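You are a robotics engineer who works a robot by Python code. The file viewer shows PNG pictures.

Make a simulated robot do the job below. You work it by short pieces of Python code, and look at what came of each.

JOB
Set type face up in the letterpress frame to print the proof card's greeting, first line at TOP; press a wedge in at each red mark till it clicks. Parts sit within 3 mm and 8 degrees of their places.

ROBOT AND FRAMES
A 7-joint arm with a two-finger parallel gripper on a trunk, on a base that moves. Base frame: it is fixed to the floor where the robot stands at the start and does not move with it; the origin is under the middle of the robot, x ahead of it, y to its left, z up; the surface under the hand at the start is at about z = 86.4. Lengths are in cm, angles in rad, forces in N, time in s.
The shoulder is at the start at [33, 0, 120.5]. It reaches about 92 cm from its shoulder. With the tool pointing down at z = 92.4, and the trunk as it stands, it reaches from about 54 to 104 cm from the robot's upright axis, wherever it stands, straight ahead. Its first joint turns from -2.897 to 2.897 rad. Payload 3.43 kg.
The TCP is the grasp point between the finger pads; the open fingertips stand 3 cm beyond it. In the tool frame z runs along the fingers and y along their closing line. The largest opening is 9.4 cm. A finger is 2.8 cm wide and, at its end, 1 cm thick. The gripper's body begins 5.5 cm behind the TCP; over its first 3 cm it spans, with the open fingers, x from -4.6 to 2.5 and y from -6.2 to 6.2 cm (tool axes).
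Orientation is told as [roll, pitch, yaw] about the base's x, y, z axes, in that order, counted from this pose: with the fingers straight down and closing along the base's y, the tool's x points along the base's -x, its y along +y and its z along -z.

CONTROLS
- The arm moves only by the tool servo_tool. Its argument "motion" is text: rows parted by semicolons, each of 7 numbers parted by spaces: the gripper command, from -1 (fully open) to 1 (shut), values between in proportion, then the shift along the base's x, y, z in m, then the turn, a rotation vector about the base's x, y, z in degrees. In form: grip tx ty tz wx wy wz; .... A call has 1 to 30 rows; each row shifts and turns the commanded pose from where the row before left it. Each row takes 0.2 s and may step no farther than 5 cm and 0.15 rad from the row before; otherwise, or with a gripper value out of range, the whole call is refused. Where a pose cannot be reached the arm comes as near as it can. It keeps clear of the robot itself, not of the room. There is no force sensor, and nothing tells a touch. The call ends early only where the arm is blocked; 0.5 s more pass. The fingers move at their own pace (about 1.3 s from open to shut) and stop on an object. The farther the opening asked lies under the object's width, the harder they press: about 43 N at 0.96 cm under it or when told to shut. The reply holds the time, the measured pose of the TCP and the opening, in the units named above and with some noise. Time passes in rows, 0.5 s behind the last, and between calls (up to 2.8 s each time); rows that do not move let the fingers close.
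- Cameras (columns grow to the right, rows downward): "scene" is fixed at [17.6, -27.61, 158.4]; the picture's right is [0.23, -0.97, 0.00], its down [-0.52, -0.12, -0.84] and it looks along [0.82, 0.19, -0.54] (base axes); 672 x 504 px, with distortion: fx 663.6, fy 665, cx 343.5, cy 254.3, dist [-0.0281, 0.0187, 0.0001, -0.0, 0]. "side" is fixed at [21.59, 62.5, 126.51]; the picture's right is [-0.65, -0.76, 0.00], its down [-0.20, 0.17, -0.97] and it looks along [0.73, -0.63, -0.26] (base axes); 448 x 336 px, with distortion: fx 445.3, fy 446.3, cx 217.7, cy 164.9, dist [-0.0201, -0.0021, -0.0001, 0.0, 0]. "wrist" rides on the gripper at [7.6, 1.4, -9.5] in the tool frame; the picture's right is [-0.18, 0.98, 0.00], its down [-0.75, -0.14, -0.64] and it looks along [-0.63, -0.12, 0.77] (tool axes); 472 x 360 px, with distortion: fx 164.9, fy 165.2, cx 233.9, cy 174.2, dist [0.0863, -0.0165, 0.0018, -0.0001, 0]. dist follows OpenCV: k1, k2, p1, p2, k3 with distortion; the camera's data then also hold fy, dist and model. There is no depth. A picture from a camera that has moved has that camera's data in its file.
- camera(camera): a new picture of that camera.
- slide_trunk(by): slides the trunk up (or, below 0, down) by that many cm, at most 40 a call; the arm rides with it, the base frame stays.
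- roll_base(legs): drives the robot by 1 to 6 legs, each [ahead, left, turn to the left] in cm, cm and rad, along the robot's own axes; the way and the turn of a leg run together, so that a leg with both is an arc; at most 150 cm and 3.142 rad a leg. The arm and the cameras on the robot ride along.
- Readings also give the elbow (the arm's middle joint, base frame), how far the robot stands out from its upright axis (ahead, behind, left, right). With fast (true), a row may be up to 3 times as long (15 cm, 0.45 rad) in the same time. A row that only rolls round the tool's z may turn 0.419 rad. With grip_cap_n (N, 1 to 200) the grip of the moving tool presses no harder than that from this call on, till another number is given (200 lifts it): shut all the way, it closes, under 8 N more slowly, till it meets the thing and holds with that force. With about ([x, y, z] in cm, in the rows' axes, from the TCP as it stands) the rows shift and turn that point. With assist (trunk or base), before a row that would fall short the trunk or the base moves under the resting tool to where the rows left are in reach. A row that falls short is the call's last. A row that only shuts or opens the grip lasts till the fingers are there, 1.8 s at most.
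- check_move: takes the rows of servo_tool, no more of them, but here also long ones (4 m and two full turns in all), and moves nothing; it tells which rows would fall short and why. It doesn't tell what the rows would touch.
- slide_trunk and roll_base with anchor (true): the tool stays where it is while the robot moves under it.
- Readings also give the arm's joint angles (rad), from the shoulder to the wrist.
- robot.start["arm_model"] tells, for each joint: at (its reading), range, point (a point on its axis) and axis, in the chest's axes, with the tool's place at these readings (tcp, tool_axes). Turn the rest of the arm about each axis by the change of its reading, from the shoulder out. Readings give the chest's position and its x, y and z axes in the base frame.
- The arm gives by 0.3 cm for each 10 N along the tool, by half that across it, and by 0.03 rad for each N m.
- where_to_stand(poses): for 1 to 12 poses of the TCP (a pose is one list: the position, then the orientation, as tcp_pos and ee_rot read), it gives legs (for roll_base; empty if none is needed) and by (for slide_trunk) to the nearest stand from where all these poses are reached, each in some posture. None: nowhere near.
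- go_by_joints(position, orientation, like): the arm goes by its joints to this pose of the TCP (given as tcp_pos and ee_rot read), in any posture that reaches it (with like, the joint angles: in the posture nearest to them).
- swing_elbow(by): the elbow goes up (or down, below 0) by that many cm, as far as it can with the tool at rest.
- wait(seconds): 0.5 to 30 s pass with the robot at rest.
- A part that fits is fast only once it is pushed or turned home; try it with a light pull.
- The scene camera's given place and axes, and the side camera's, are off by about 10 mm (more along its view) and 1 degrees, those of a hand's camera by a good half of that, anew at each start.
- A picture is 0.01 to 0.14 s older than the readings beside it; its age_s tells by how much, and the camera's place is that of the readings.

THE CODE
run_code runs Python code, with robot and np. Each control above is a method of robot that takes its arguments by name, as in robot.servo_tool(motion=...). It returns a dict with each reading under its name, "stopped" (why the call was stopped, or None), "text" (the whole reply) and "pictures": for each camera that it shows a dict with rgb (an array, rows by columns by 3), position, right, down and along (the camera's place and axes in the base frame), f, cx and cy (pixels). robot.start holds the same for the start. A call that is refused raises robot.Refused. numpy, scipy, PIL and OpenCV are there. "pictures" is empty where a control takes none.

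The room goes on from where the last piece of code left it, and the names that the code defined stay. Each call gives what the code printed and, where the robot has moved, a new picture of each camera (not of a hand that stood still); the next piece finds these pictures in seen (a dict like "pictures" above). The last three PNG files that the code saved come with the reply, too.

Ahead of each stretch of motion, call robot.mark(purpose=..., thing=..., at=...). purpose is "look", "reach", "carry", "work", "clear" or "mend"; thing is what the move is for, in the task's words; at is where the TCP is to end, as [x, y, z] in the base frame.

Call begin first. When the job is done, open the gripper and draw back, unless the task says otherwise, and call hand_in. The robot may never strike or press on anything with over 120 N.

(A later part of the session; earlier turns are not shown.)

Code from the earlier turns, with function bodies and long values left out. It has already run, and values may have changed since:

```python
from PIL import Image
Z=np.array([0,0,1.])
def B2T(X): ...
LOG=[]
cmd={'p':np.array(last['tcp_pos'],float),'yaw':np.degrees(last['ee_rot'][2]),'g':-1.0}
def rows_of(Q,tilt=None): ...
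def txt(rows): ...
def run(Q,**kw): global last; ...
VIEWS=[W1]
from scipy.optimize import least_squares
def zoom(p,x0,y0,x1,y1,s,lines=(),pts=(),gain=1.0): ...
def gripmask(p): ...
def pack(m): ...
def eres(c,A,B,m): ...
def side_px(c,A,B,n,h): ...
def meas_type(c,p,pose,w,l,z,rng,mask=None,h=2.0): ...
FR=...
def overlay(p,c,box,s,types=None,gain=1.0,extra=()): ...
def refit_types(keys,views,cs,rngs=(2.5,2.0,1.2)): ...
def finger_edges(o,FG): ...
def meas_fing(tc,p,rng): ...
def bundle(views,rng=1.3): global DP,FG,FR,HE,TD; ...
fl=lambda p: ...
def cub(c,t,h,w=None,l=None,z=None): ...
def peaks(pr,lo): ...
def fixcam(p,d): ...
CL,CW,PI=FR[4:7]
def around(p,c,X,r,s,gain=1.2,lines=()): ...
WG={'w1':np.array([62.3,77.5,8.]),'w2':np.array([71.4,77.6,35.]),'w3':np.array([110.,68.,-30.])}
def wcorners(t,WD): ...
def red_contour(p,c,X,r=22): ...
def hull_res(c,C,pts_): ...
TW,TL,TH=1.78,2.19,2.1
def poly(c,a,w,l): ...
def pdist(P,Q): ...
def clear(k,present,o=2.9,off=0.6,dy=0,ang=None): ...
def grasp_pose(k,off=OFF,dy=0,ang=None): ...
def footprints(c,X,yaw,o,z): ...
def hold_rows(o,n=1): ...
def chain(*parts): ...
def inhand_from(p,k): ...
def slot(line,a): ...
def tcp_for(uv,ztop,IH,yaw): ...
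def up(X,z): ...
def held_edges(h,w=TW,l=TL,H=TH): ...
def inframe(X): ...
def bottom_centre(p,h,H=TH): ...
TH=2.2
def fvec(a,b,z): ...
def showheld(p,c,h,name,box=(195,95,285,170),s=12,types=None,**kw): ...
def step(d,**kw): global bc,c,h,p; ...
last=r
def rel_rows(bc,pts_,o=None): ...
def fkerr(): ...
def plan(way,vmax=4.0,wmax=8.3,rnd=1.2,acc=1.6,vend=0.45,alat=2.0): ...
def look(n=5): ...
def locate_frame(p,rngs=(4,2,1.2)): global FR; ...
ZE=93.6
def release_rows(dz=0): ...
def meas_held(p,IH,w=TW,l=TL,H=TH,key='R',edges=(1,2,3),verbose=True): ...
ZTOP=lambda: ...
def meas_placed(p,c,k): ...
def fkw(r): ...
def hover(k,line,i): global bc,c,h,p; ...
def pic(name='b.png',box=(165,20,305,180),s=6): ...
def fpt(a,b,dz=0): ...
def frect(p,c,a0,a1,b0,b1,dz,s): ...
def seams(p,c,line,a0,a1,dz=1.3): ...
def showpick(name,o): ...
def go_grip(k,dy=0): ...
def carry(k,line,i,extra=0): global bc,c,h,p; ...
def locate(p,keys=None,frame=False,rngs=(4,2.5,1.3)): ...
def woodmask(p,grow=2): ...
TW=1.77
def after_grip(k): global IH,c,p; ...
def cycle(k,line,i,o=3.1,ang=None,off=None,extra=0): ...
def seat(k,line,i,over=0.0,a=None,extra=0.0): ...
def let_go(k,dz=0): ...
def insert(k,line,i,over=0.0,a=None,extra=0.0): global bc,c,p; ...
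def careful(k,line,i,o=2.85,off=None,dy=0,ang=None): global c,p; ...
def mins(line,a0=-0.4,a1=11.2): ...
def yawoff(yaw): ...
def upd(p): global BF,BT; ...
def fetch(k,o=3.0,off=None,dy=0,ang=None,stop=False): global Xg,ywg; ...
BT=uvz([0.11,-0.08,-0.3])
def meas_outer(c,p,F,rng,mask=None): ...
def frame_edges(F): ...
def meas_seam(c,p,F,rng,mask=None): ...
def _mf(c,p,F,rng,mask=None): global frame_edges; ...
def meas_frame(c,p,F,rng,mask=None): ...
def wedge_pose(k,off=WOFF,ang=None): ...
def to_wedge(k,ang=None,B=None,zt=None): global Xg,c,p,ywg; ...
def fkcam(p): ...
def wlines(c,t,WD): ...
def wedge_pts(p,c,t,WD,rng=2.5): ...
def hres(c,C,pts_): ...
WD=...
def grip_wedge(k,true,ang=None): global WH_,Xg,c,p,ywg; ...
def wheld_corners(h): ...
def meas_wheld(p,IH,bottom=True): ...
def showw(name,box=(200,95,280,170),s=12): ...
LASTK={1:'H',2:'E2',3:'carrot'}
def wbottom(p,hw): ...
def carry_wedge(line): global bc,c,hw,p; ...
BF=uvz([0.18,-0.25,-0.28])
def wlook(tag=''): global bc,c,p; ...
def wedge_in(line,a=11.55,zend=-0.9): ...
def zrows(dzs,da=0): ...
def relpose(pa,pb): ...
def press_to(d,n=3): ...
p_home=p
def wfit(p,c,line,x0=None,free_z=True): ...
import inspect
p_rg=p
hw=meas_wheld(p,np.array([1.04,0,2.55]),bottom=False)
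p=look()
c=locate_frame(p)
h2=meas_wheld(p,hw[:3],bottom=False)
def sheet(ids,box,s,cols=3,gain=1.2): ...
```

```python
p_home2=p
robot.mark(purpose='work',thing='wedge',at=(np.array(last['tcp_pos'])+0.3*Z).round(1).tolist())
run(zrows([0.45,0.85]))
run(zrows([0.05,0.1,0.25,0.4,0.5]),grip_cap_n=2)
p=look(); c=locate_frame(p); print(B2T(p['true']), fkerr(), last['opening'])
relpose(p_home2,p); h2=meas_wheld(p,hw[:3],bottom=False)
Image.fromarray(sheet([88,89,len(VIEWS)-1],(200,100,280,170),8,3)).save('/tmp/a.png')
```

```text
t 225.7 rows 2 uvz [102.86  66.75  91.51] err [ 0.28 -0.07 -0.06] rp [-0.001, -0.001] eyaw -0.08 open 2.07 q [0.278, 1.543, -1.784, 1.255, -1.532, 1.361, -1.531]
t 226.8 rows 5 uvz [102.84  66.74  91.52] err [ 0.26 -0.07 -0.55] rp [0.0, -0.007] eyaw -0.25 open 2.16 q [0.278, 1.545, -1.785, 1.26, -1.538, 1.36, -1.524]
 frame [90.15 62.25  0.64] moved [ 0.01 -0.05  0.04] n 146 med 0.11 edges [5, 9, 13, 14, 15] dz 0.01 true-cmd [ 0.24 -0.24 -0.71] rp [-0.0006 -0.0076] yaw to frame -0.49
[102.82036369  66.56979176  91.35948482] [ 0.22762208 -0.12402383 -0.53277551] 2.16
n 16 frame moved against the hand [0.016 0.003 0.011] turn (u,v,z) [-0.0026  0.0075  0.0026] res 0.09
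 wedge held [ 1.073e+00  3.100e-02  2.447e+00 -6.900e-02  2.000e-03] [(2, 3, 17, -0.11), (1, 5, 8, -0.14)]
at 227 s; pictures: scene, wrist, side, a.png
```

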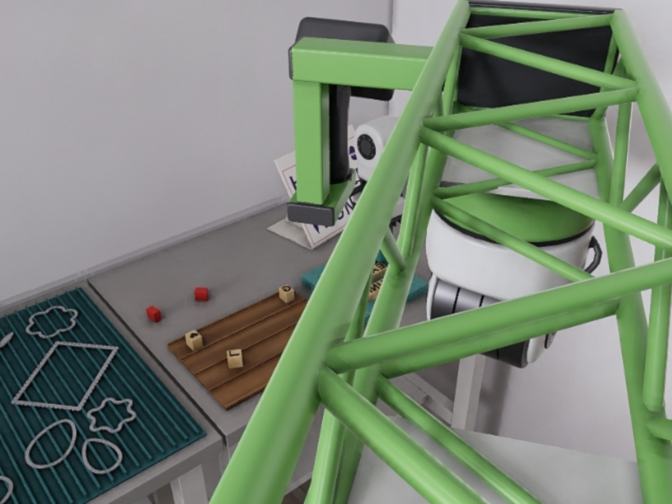

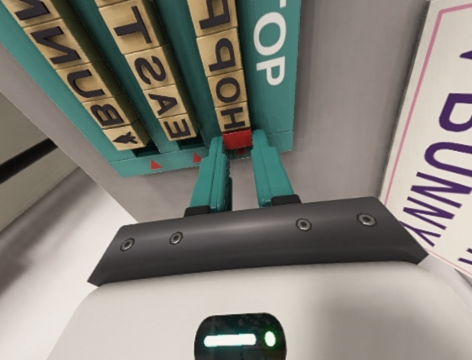

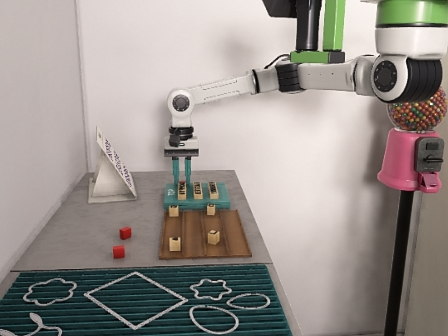

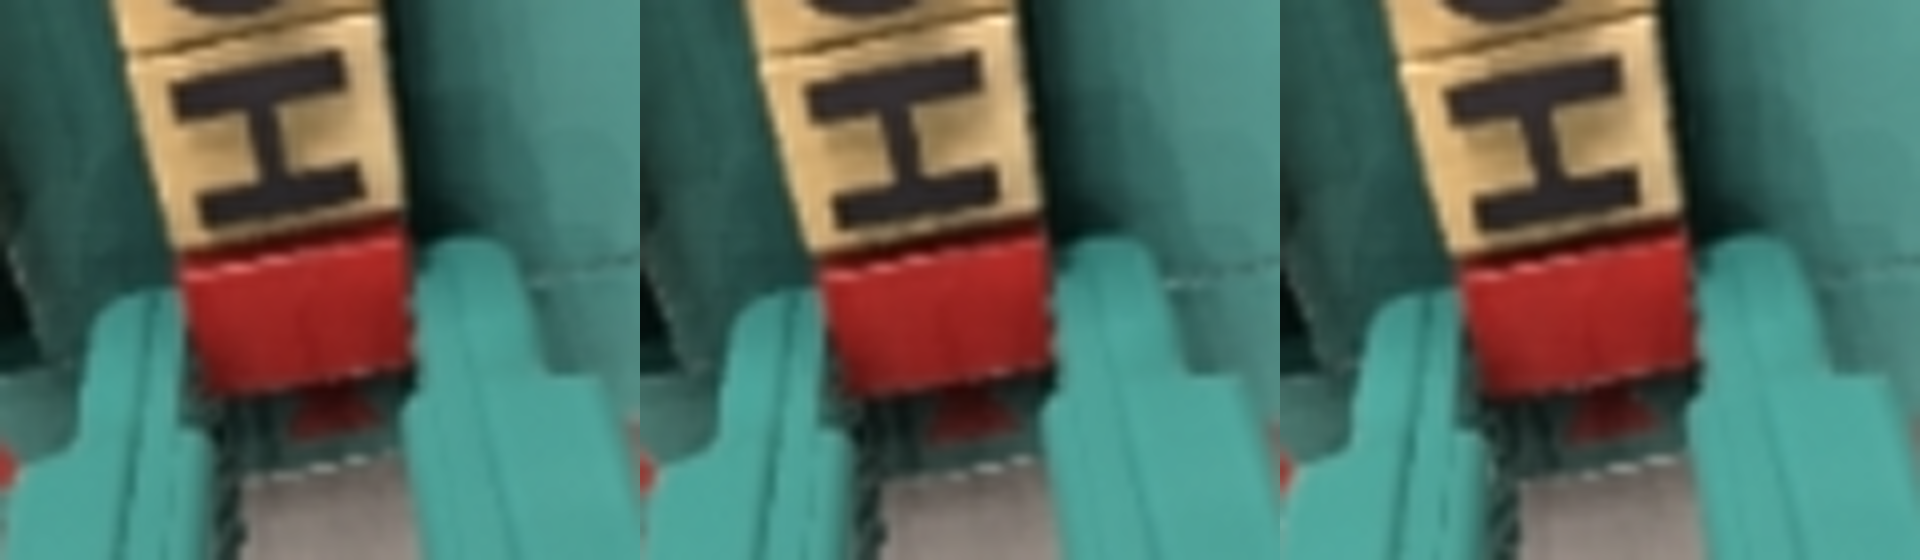

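```python
run(zrows([0.15,0.3]))
p=look(); c=locate_frame(p); print(B2T(p['true']), fkerr(), last['opening'])
relpose(p_home2,p); h2=meas_wheld(p,hw[:3],bottom=False)
Image.fromarray(sheet([89,len(VIEWS)-2,len(VIEWS)-1],(200,100,280,170),8,3)).save('/tmp/a.png')
```

```text
t 227.8 rows 2 uvz [102.83  66.71  91.86] err [ 0.25 -0.1  -0.51] rp [-0.003, 0.004] eyaw -0.31 open 2.2 q [0.279, 1.548, -1.782, 1.264, -1.527, 1.365, -1.524]
 frame [89.87 62.27  0.47] moved [-0.28  0.02 -0.17] n 180 med 0.18 edges [5, 9, 13, 14, 15] dz -0.15 true-cmd [-0.02 -0.28 -0.85] rp [0.0027 0.0157] yaw to frame -0.36
[102.55934965  66.52952254  91.51326747] [-0.03349346 -0.1642637  -0.51870667] 2.2
n 16 frame moved against the hand [ 0.036  0.003 -0.145] turn (u,v,z) [-0.0037 -0.0143  0.0032] res 0.06
 wedge held [ 1.113  0.025  2.449 -0.093  0.004] [(2, 3, 17, -0.1), (1, 5, 8, -0.15)]
at 228 s; pictures: scene, wrist, side, a.png
```

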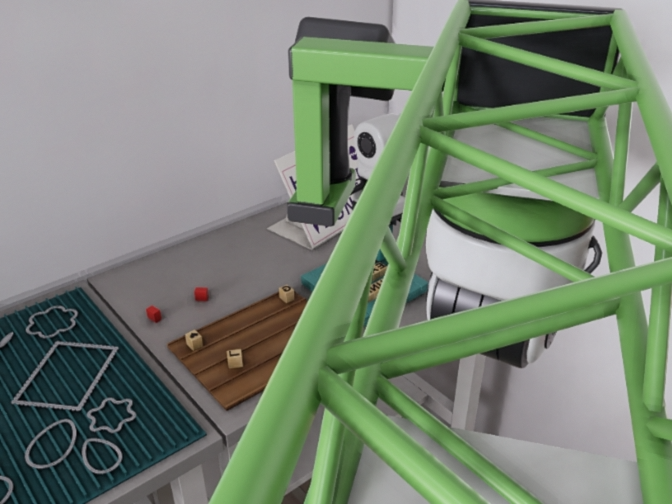

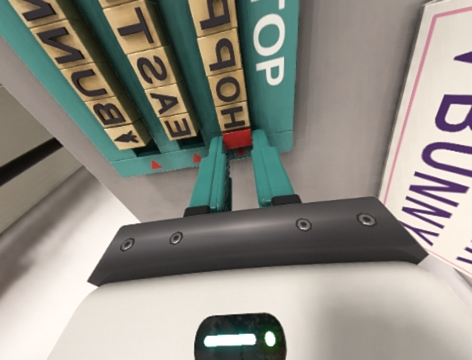

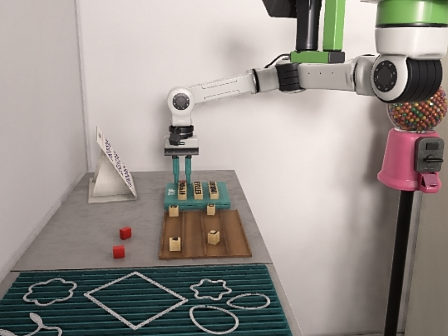

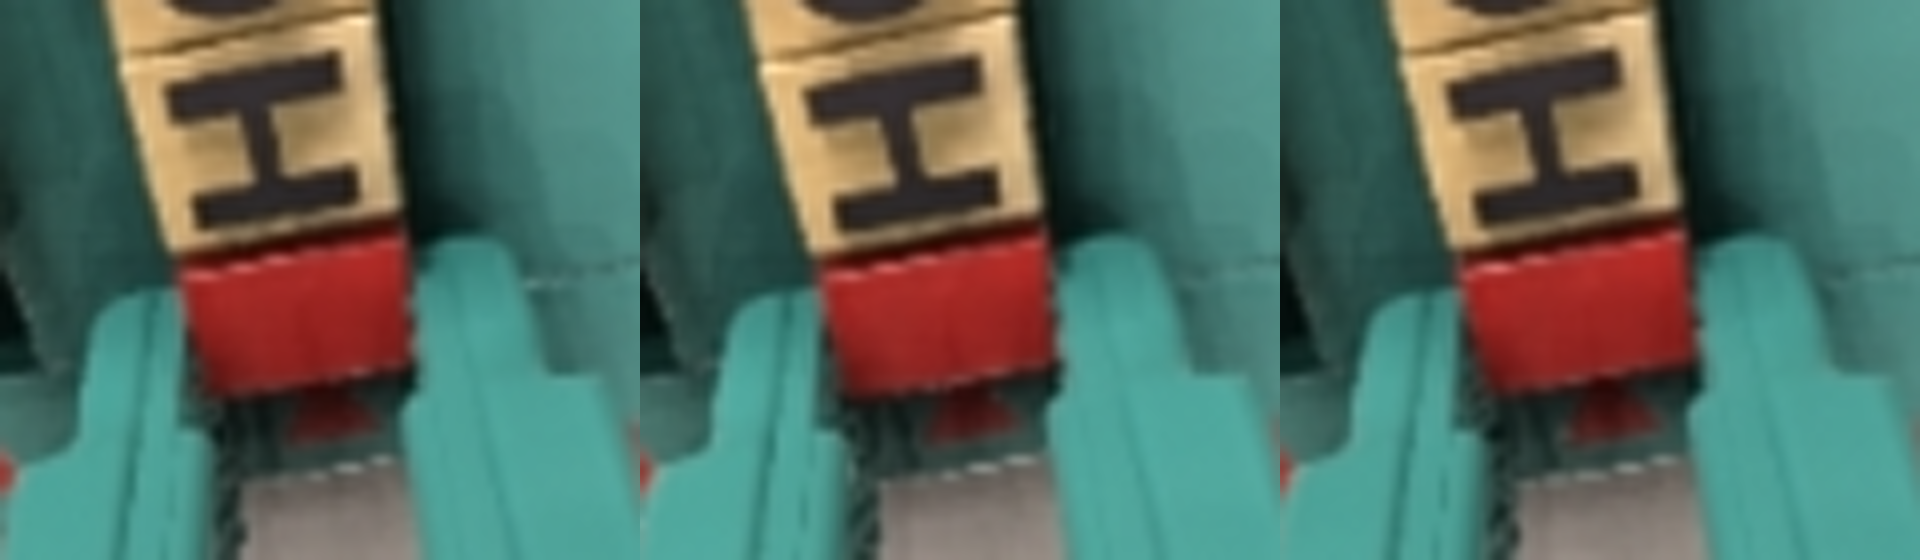

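```python
FR[:3]=[90.13,62.29,0.61]
WDP=0.5
robot.mark(purpose='clear',thing='wedge',at=(np.array(last['tcp_pos'])-0.3*Z).round(1).tolist())
run(chain(lambda:zrows([-0.35,-0.65]),lambda:hold_rows(2.85)))
p=look(); c=locate_frame(p); print(wfit(p,c,1), mins(1))
Xg,ywg=wedge_pose('w2'); print(B2T(Xg),ywg)
Q=plan([(up(cmd['p'],ZE+0.5),None,None),(up(Xg,ZE+0.3),ywg,3.6),(Xg+1.9*Z,ywg,3.6)]); print(len(Q),robot.check_move(motion=txt(rows_of(Q if len(Q)<=30 else Q[::-2][::-1])))['text'])
pic('/tmp/b.png')
```

```text
t 229.5 rows 3 uvz [102.57  66.66  91.46] err [-0.02 -0.15 -0.26] rp [0.006, -0.002] eyaw -0.31 open 2.78 q [0.284, 1.543, -1.784, 1.269, -1.536, 1.354, -1.522]
 frame [90.04 62.23  0.6 ] moved [-0.09 -0.06 -0.01] n 160 med 0.13 edges [5, 9, 13, 14, 15] dz 0.04 true-cmd [ 0.09 -0.34 -0.37] rp [ 0.0054 -0.0006] yaw to frame -0.47
[11.58937432  4.17875419  1.45068479] [5.34, 7.12, 8.9]
[71.90098062 79.18665588 90.28518405] 11.66213549869969
14 every row is in reach
at 230 s; pictures: scene, wrist, side, b.png
```

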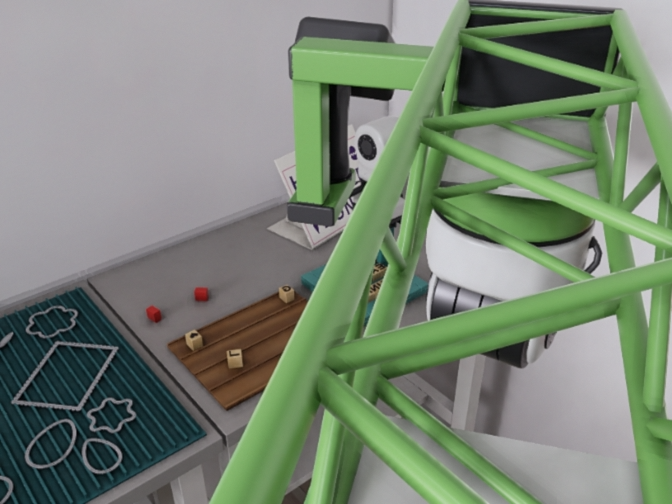

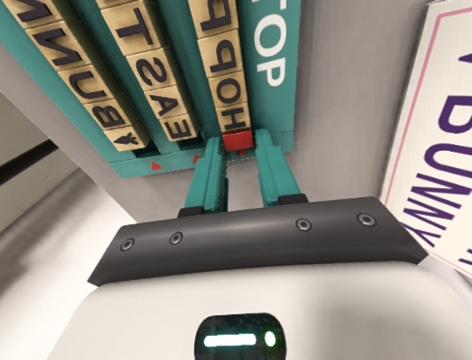

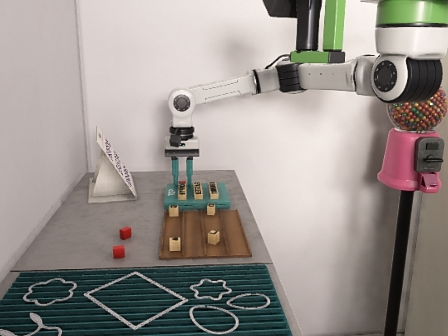

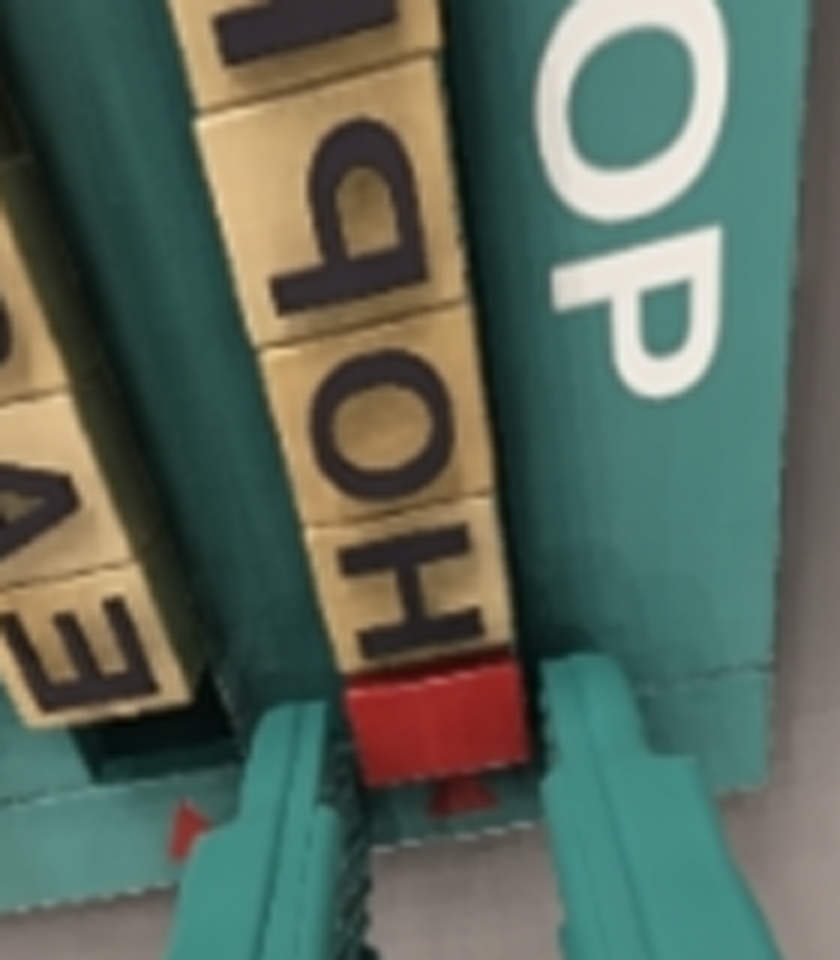

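```python
def bp(pc,u,v,z):
    d=np.array(pc['along'])+np.array(pc['right'])*(u-pc['cx'])/pc['f']+np.array(pc['down'])*(v-pc['cy'])/pc['f']; o=np.array(pc['position']); return o+d*(z-o[2])/d[2]
s=seen['scene']
for n,q in dict(w2=(201,298),w1=(153,318),cardfront=(312,249),cardback=(268,228)).items(): print(n,B2T(bp(s,*q,85.76)).round(1))
s=seen['side']
for n,q in dict(w2=(125,238),w1=(118,258),cardfront=(137,201),cardback=(88,203),frame=(165,208)).items(): print(n,B2T(bp(s,*q,85.76)).round(1))
print(CL,CW)
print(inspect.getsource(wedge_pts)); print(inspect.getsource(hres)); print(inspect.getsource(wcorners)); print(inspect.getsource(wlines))
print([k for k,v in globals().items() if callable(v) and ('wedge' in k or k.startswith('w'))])
```

```text
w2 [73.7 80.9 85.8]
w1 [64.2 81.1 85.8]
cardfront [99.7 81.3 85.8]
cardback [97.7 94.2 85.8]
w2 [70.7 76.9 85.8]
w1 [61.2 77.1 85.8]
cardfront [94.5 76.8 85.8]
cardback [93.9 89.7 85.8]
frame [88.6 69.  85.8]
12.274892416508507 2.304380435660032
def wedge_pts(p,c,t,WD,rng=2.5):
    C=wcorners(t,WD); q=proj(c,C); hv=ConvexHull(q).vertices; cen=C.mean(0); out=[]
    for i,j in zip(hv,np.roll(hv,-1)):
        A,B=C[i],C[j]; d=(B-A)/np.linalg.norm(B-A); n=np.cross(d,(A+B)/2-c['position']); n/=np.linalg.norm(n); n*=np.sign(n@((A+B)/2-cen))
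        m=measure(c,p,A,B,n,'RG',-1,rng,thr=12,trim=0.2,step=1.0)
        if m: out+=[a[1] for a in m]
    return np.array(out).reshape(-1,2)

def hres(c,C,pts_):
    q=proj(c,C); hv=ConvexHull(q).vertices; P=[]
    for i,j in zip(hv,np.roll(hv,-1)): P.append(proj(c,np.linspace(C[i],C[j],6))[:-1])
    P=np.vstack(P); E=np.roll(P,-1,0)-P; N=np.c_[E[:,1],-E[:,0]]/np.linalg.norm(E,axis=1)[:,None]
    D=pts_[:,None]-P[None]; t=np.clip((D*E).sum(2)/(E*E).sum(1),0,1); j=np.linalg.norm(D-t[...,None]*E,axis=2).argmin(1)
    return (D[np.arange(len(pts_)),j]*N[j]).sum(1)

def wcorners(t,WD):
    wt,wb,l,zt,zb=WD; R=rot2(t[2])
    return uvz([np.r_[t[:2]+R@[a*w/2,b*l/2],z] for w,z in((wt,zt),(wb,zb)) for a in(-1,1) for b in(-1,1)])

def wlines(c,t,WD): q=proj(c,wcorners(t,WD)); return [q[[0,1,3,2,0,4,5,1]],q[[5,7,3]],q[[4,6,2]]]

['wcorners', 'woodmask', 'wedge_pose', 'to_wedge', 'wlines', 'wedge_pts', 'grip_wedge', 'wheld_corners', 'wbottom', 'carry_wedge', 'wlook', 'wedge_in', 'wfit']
at 230 s; pictures: none, as the robot has not moved
```

```python
_run0=run; PEND={'grip_cap_n':200}
def run(Q,**kw):
    kw={**PEND,**kw}; PEND.clear(); return _run0(Q,**kw)
to_wedge('w2',B=BT)
def fitw(k,p,c):
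    t=WG[k].copy(); t0=t.copy()
    for rng in(5,2.5,1.5):
        q=wedge_pts(p,c,t,WD,rng); s=least_squares(lambda x:np.r_[hres(c,wcorners(x,WD),q)/.3,(x-t0)/[.5,.5,5]],t,loss='soft_l1'); t=s.x
    print(' wedge',k,t.round(2),'was',t0.round(2),'n',len(q),'med %.2f'%np.median(abs(s.fun*.3))); return t
t=fitw('w2',p,c); print(B2T(p['true']),B2T(p['true']-cmd['p']))
Image.fromarray(zoom(p,190,70,290,180,9,wlines(c,t,WD),gain=1.1)).save('/tmp/b.png')
```

```text
t 232.8 rows 14 uvz [71.78 79.19 92.5 ] err [ 0.03 -0.3  -0.03] rp [-0.001, 0.004] eyaw -0.09 open 3.57 q [-0.389, 1.531, -1.733, 1.03, -1.518, 1.414, -1.93]
 wedge w2 [71.22 78.39 48.62] was [71.3  78.51 48.46] n 57 med 0.17
[71.90387025 79.05250225 92.3138775 ] [ 0.15961645 -0.43084121 -0.21807573]
at 233 s; pictures: scene, wrist, side, b.png
```

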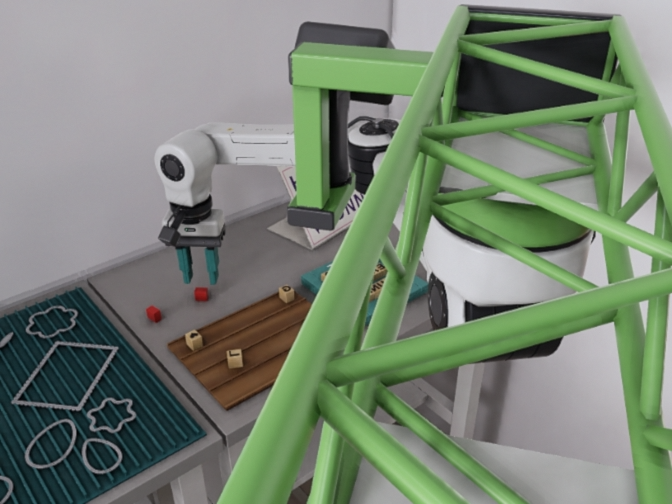

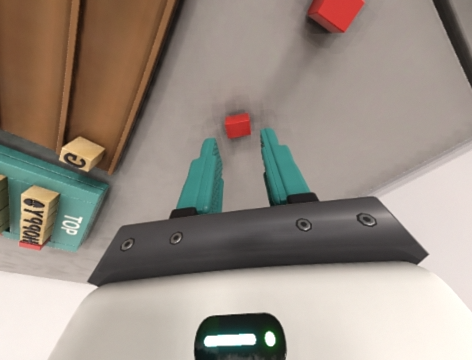

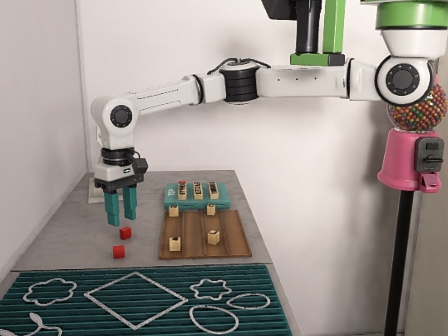

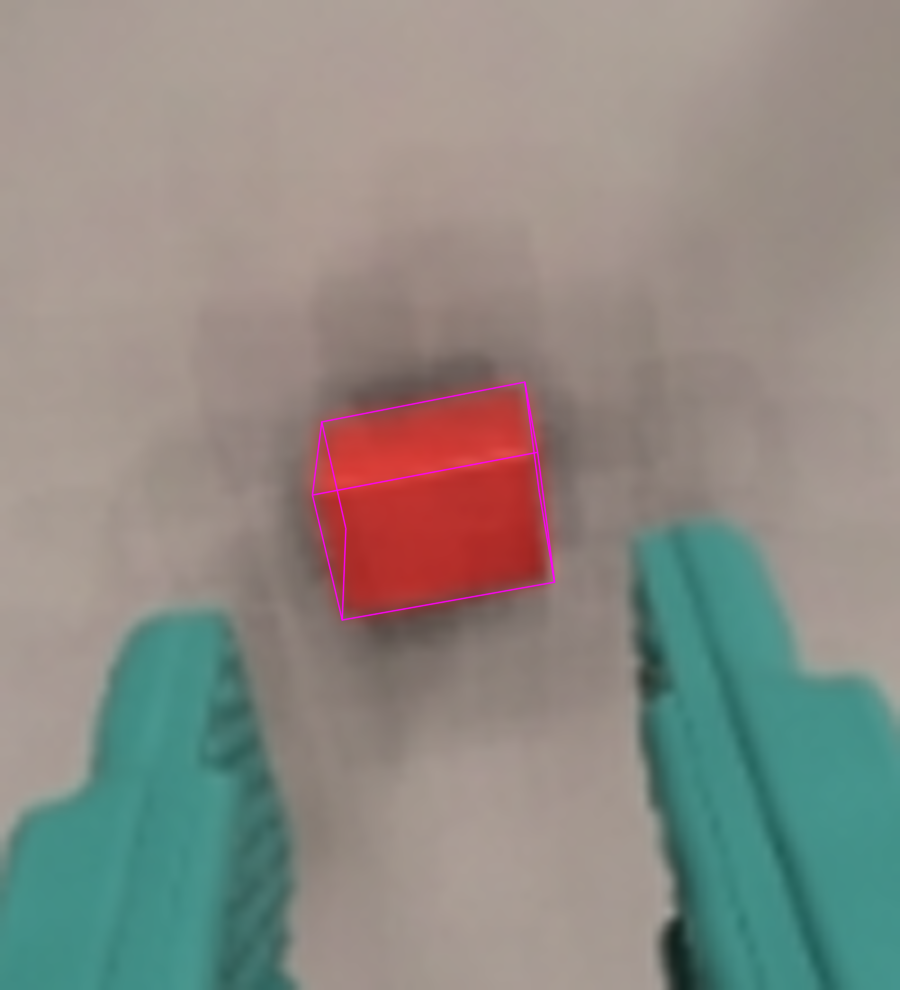

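```python
WG['w2']=t; tw1=fitw('w1',p,c)
true_fk=p['true'].copy(); IH=grip_wedge('w2',p['true']); hw=meas_wheld(p,IH); showw('/tmp/b.png')
```

```text
wedge w1 [62.05 78.46 12.78] was [62.03 78.54 13.07] n 55 med 0.05
t 234.6 rows 5 uvz [71.73 79.32 90.35] err [ 0.07 -0.18 -0.15] rp [-0.002, 0.004] eyaw 0.04 open 2.07 q [-0.401, 1.499, -1.747, 1.005, -1.534, 1.386, -1.943]
 in hand [ 0.96 -0.09  2.34] open 2.07
 wedge held [ 0.864  0.005  2.523  0.117 -1.164] [(4, 5, 23, -0.02), (2, 3, 17, 0.04), (0, 4, 8, -0.08), (1, 5, 8, -0.1)]
at 235 s; pictures: scene, wrist, side, b.png
```

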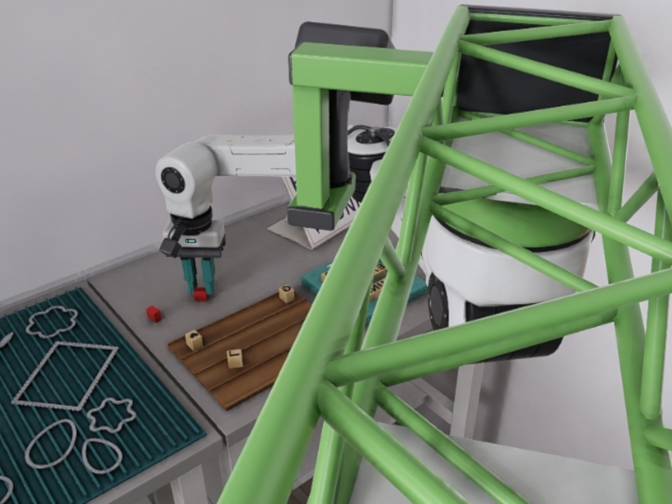

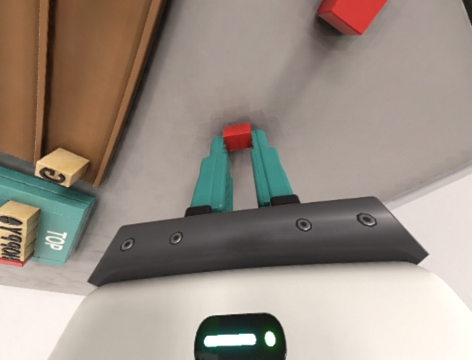

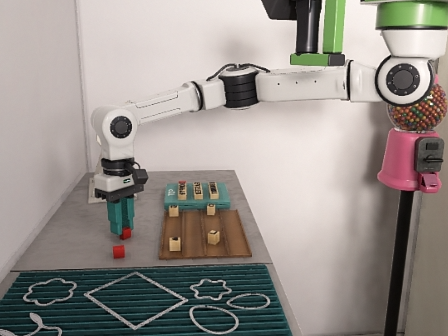

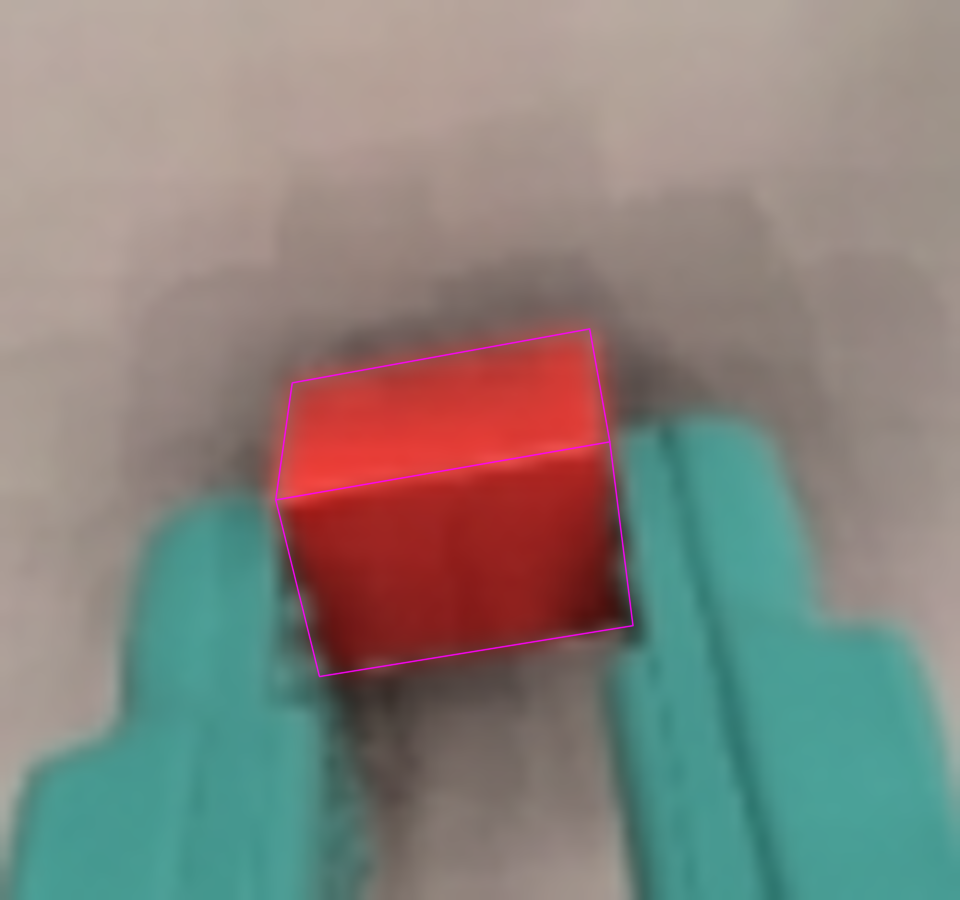

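```python
v=VIEWS[75]; print(B2T(v['true']), B2T(p['true']), B2T(v['fk'][0]), B2T(p['fk'][0]))
meas_wheld(v,np.array([1.04,0,2.07])); meas_wheld(v,np.array([1.04,0,2.07]),bottom=False)
h=meas_wheld(p,IH,bottom=False); h=meas_wheld(p,np.array([0.92,0,2.42]),bottom=False)
Image.fromarray(sheet([75,len(VIEWS)-1],(200,100,280,170),10,2)).save('/tmp/a.png')
```

```text
[111.63703763  68.0067355   89.72412436] [71.78862236 79.18457453 90.12177921] [111.63211451  68.04878069  89.89382285] [71.75803201 79.37454086 90.29137028]
 wedge held [ 1.036 -0.013  2.087  0.182 -1.163] [(4, 5, 23, 0.04), (2, 3, 18, -0.0), (0, 4, 8, -0.27), (1, 5, 8, -0.23)]
 wedge held [ 1.058 -0.007  2.053  0.135  0.005] [(2, 3, 18, -0.11), (0, 4, 9, -0.12), (1, 5, 8, -0.14)]
 wedge held [ 0.917  0.016  2.436 -0.055 -0.039] [(2, 3, 17, -0.04), (0, 4, 8, 0.11), (1, 5, 8, 0.03)]
 wedge held [ 0.899  0.013  2.467 -0.029 -0.032] [(2, 3, 17, -0.05), (0, 4, 8, 0.07), (1, 5, 8, -0.0)]
at 235 s; pictures: a.png
```

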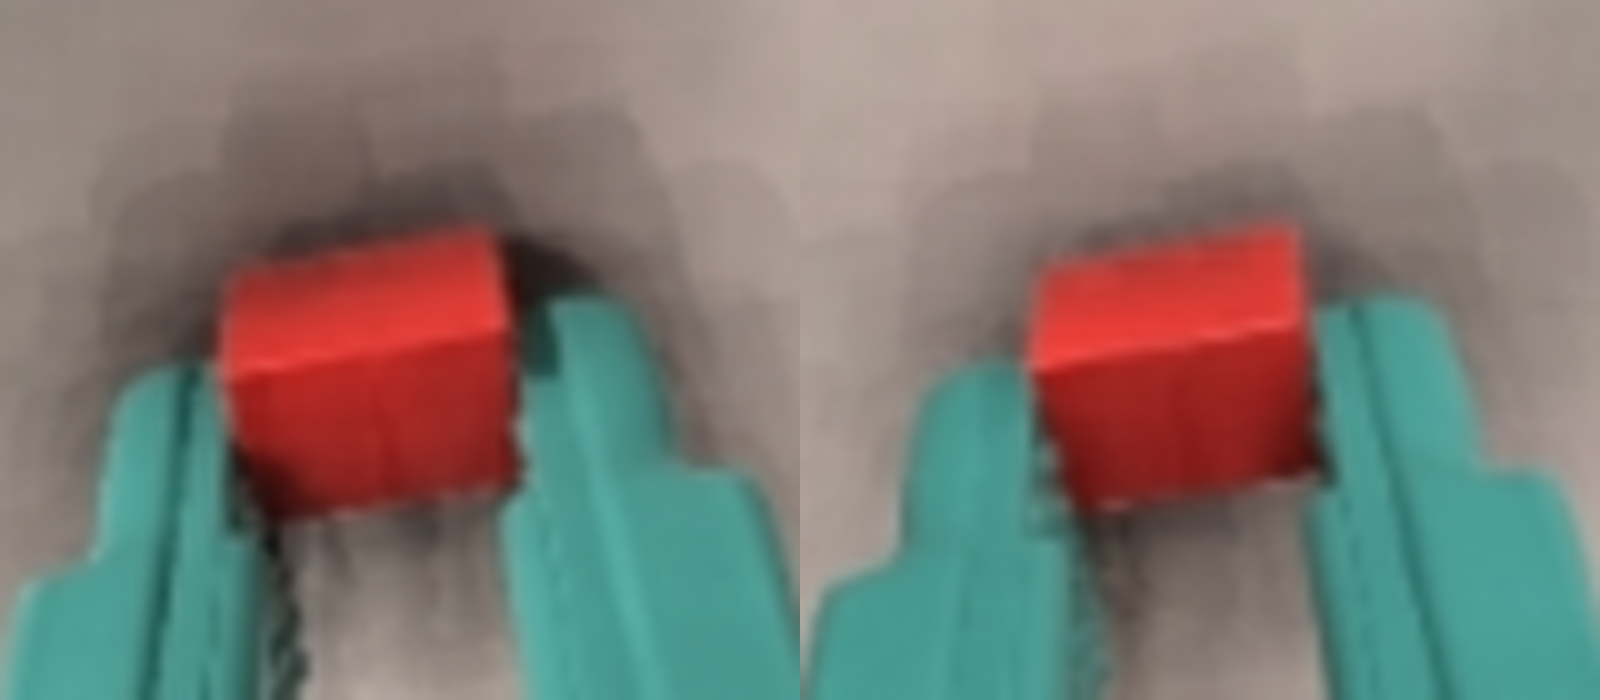

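```python
hw=h.copy(); WG['w1']=tw1
print(B2T(BF))
carry_wedge(2); showw('/tmp/b.png')
```

```text
[ 0.11328981 -0.22121356 -0.34676917]
t 238.1 rows 16 uvz [102.73  62.48  92.82] err [ 0.05 -0.1  -0.14] rp [-0.007, -0.002] eyaw 0.17 open 2.05 q [0.391, 1.588, -1.784, 1.426, -1.524, 1.368, -1.487]
 frame [89.99 62.2   0.66] moved [-0.05 -0.02  0.06] n 146 med 0.10 edges [9, 13, 14, 15] dz 0.07 true-cmd [ 0.17 -0.17 -0.28] rp [-0.0059 -0.0011] yaw to frame 0.02
 wedge held [ 0.921  0.003  2.469  0.028 -0.008] [(2, 3, 17, -0.11), (0, 4, 8, -0.11), (1, 5, 8, -0.1)]
 bottom [11.946  0.034  0.508] last type (array([9.7990997 , 0.02836406, 0.25181623]), [(1, 13, -0.18), (2, 12, -0.08), (3, 12, -0.11)]) [5.34, 7.12, 8.89]
at 238 s; pictures: scene, wrist, side, b.png
```

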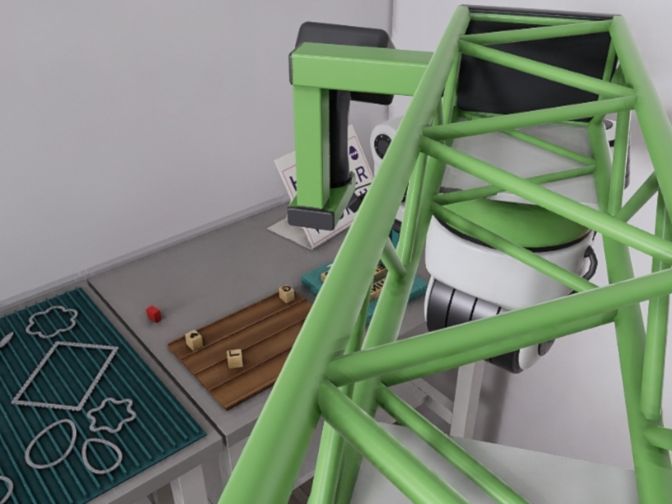

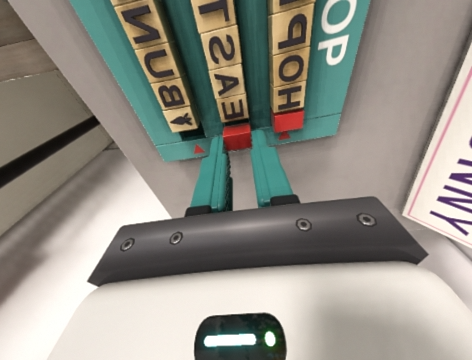

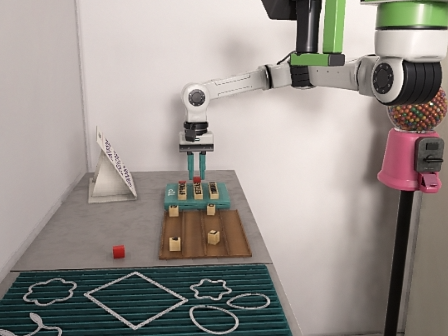

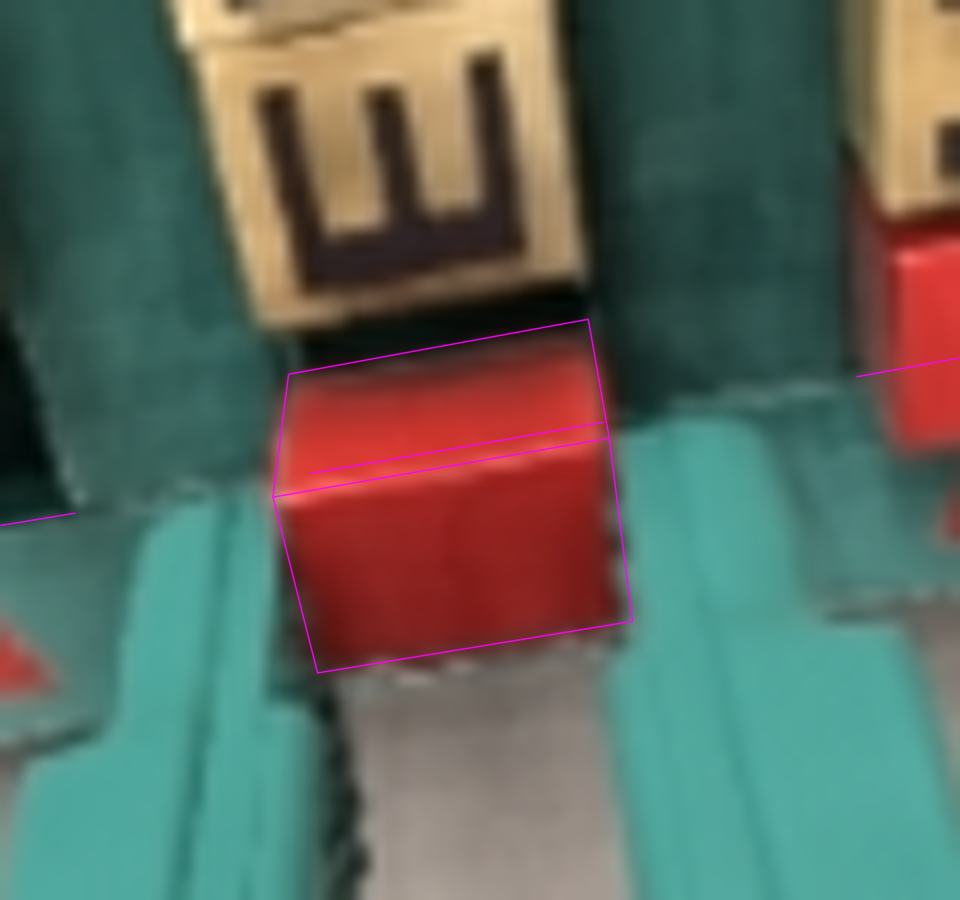

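```python
wedge_in(2,a=11.54,zend=-0.9); wlook(); p_in=p; print(mins(2),meas_placed(p,c,LASTK[2])[0]); showw('/tmp/b.png')
```

```text
t 239.7 rows 7 uvz [102.51  62.45  91.5 ] err [ 0.23 -0.09 -0.05] rp [-0.002, 0.004] eyaw 0.05 open 2.05 q [0.391, 1.567, -1.794, 1.428, -1.538, 1.349, -1.482]
 frame [89.97 62.26  0.54] moved [-0.02  0.06 -0.11] n 199 med 0.09 edges [9, 13, 14, 15] dz 0.11 true-cmd [ 0.25 -0.17 -0.11] rp [-0.0004  0.0048] yaw to frame 0.06
 wedge held [ 0.906 -0.037  2.462 -0.016  0.01 ] [(2, 3, 17, -0.13), (0, 4, 4, -0.17)]
 wedge bottom in frame [ 1.161e+01 -4.000e-03 -7.170e-01] fk-cmd [ 0.24 -0.05 -0.03]
[5.34, 7.12, 8.88] [9.7866801  0.03232789 0.04806393]
at 240 s; pictures: scene, wrist, side, b.png
```

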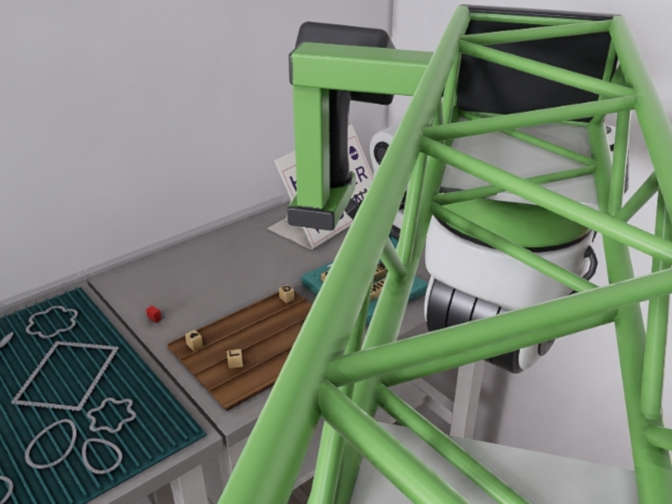

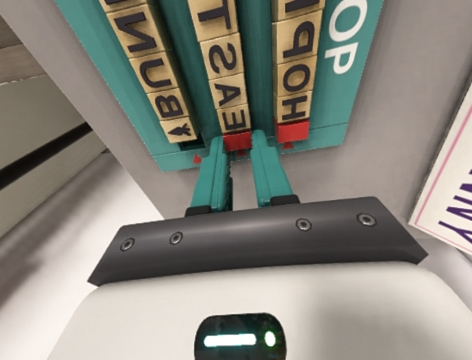

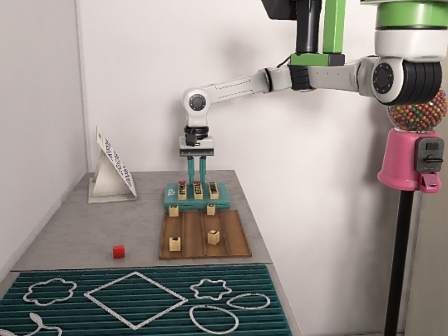

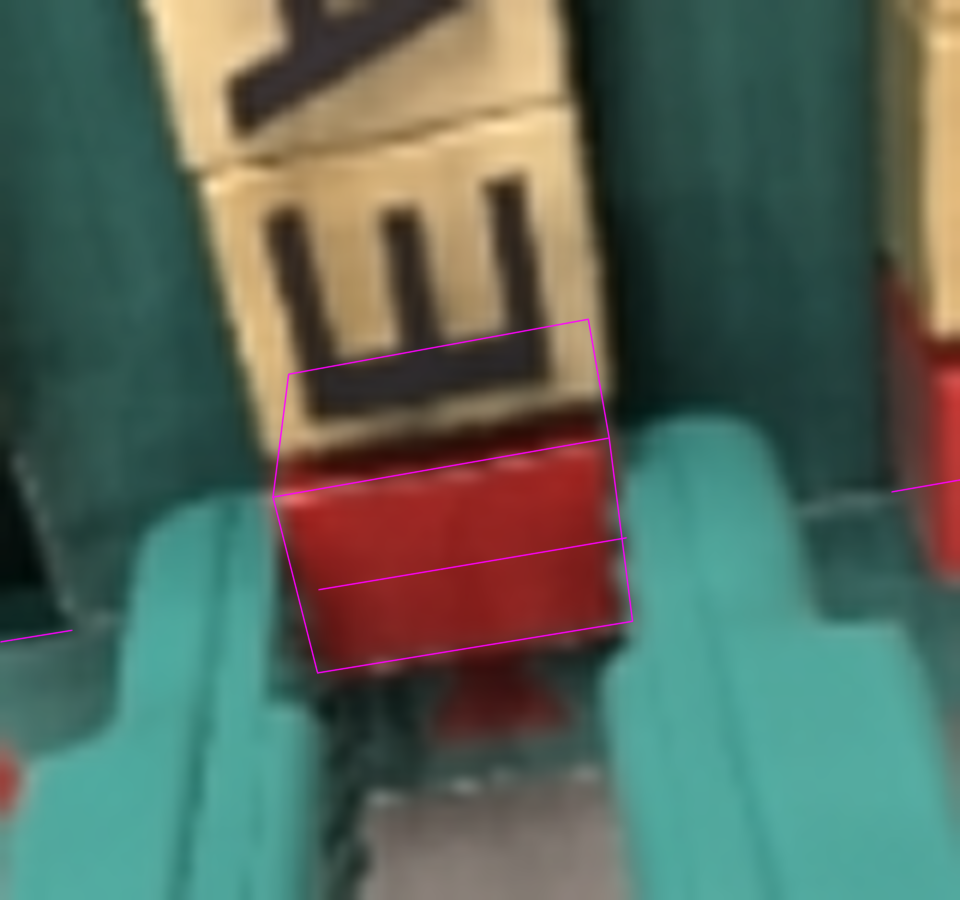

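```python
robot.mark(purpose='work',thing='wedge',at=(np.array(last['tcp_pos'])-0.12*Z).round(1).tolist())
run(zrows([-0.3,-0.65,-0.92]))
wlook(); p_h=p; relpose(p_in,p)
Image.fromarray(sheet([89,len(VIEWS)-2,len(VIEWS)-1],(200,100,280,170),8,3)).save('/tmp/a.png')
```

```text
t 240.4 rows 3 uvz [102.51  62.44  91.5 ] err [ 0.23 -0.1   0.87] rp [-0.001, 0.004] eyaw -0.01 open 2.05 q [0.389, 1.566, -1.794, 1.424, -1.536, 1.349, -1.485]
 frame [89.95 62.33  0.59] moved [-0.02  0.07  0.05] n 197 med 0.08 edges [9, 13, 14, 15] dz -0.01 true-cmd [ 0.24 -0.09  0.81] rp [0.0002 0.0065] yaw to frame 0.01
 wedge held [ 0.905 -0.036  2.462 -0.095  0.016] [(2, 3, 17, -0.08), (0, 4, 5, -0.06)]
 wedge bottom in frame [11.611 -0.    -0.719] fk-cmd [0.23 0.03 1.01]
n 17 frame moved against the hand [-0.004  0.002  0.002] turn (u,v,z) [-0.0013 -0.0009  0.0006] res 0.03
at 240 s; pictures: scene, wrist, side, a.png
```

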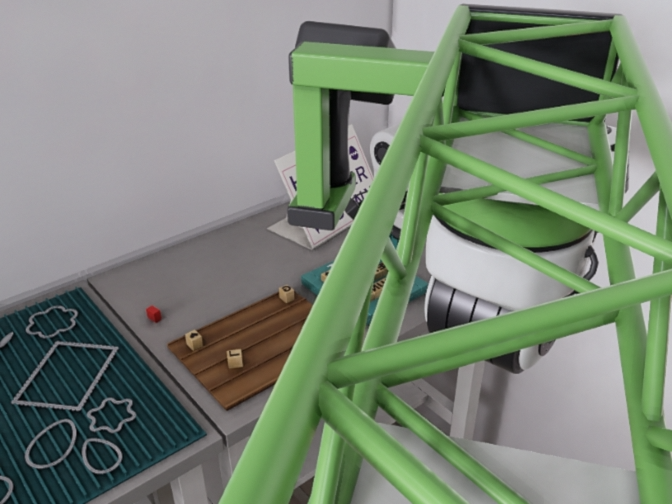

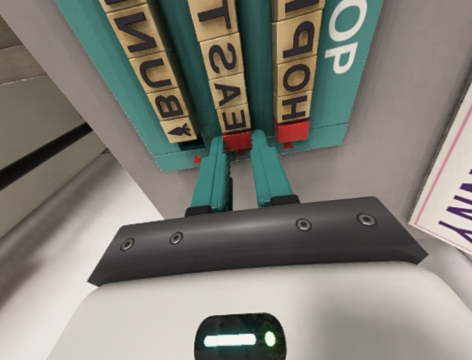

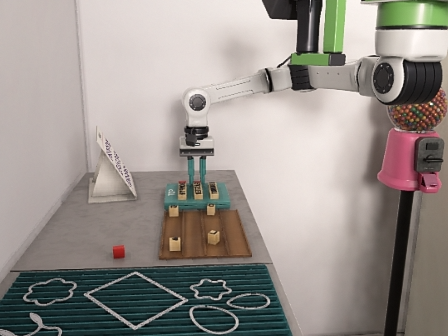

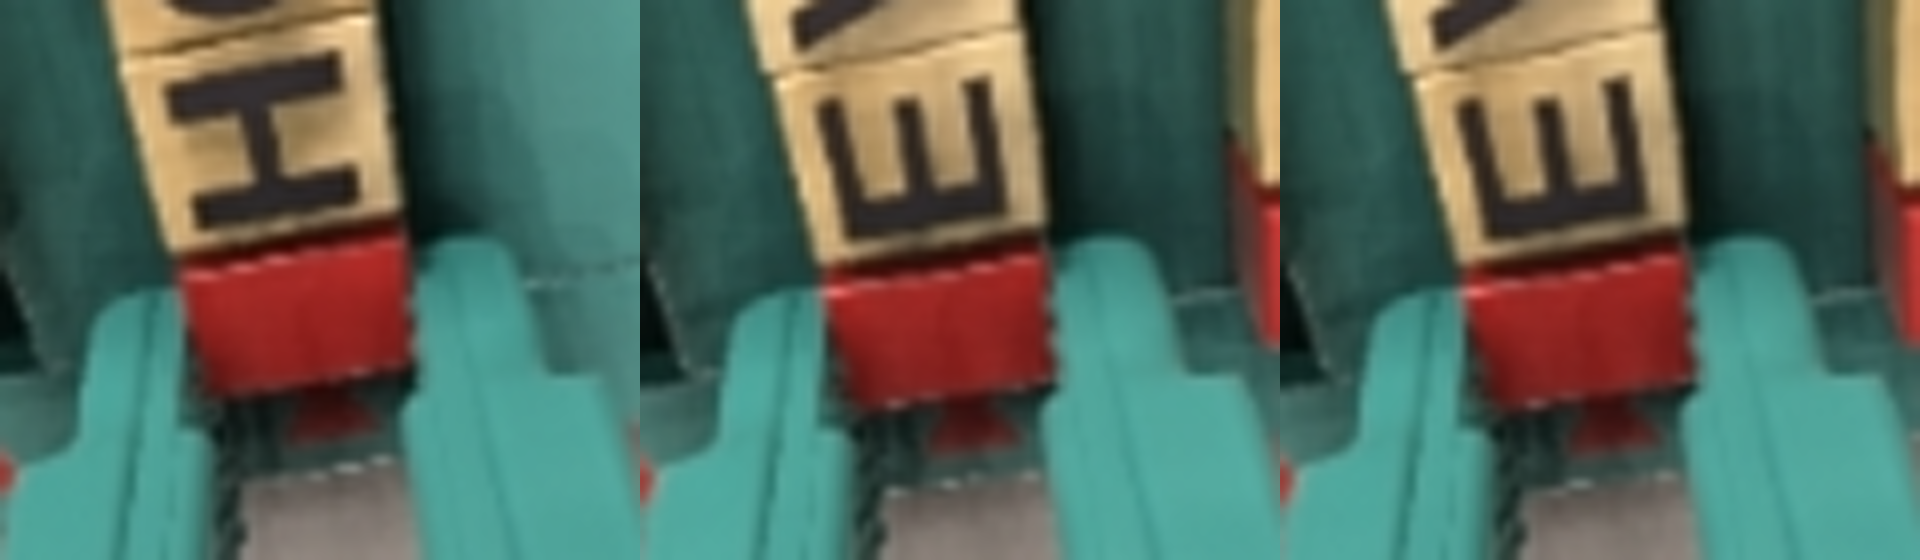

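```python
robot.mark(purpose='work',thing='wedge',at=(np.array(last['tcp_pos'])+0.2*Z).round(1).tolist())
run(zrows([0.5,0.95]))
run(zrows([0.05,0.1,0.25,0.45,0.62]),grip_cap_n=2); PEND['grip_cap_n']=200
Fk=FR.copy(); wlook(); relpose(p_h,p); FR[:]=Fk
Image.fromarray(sheet([len(VIEWS)-2,len(VIEWS)-1],(200,100,280,170),10,2)).save('/tmp/a.png')
```

```text
t 241.0 rows 2 uvz [102.51  62.43  91.5 ] err [ 0.23 -0.11 -0.08] rp [-0.001, 0.003] eyaw -0.01 open 2.05 q [0.393, 1.569, -1.794, 1.431, -1.538, 1.347, -1.48]
t 242.4 rows 5 uvz [102.37  62.32  92.06] err [ 0.09 -0.22 -0.14] rp [0.001, 0.001] eyaw -0.06 open 2.16 q [0.396, 1.578, -1.791, 1.438, -1.534, 1.351, -1.475]
 frame [90.07 62.23  0.48] moved [ 0.12 -0.1  -0.11] n 160 med 0.11 edges [9, 13, 14, 15] dz 0.01 true-cmd [ 0.3  -0.27 -0.26] rp [0.0031 0.0012] yaw to frame 0.01
 wedge held [ 0.934 -0.008  2.441  0.014  0.034] [(2, 3, 17, -0.12), (0, 4, 7, -0.17), (1, 5, 5, -0.12)]
 wedge bottom in frame [11.585 -0.045 -0.227] fk-cmd [ 0.29 -0.15 -0.08]
n 16 frame moved against the hand [ 0.023  0.045 -0.464] turn (u,v,z) [-0.0036 -0.0014  0.0003] res 0.13
at 242 s; pictures: scene, wrist, side, a.png
```

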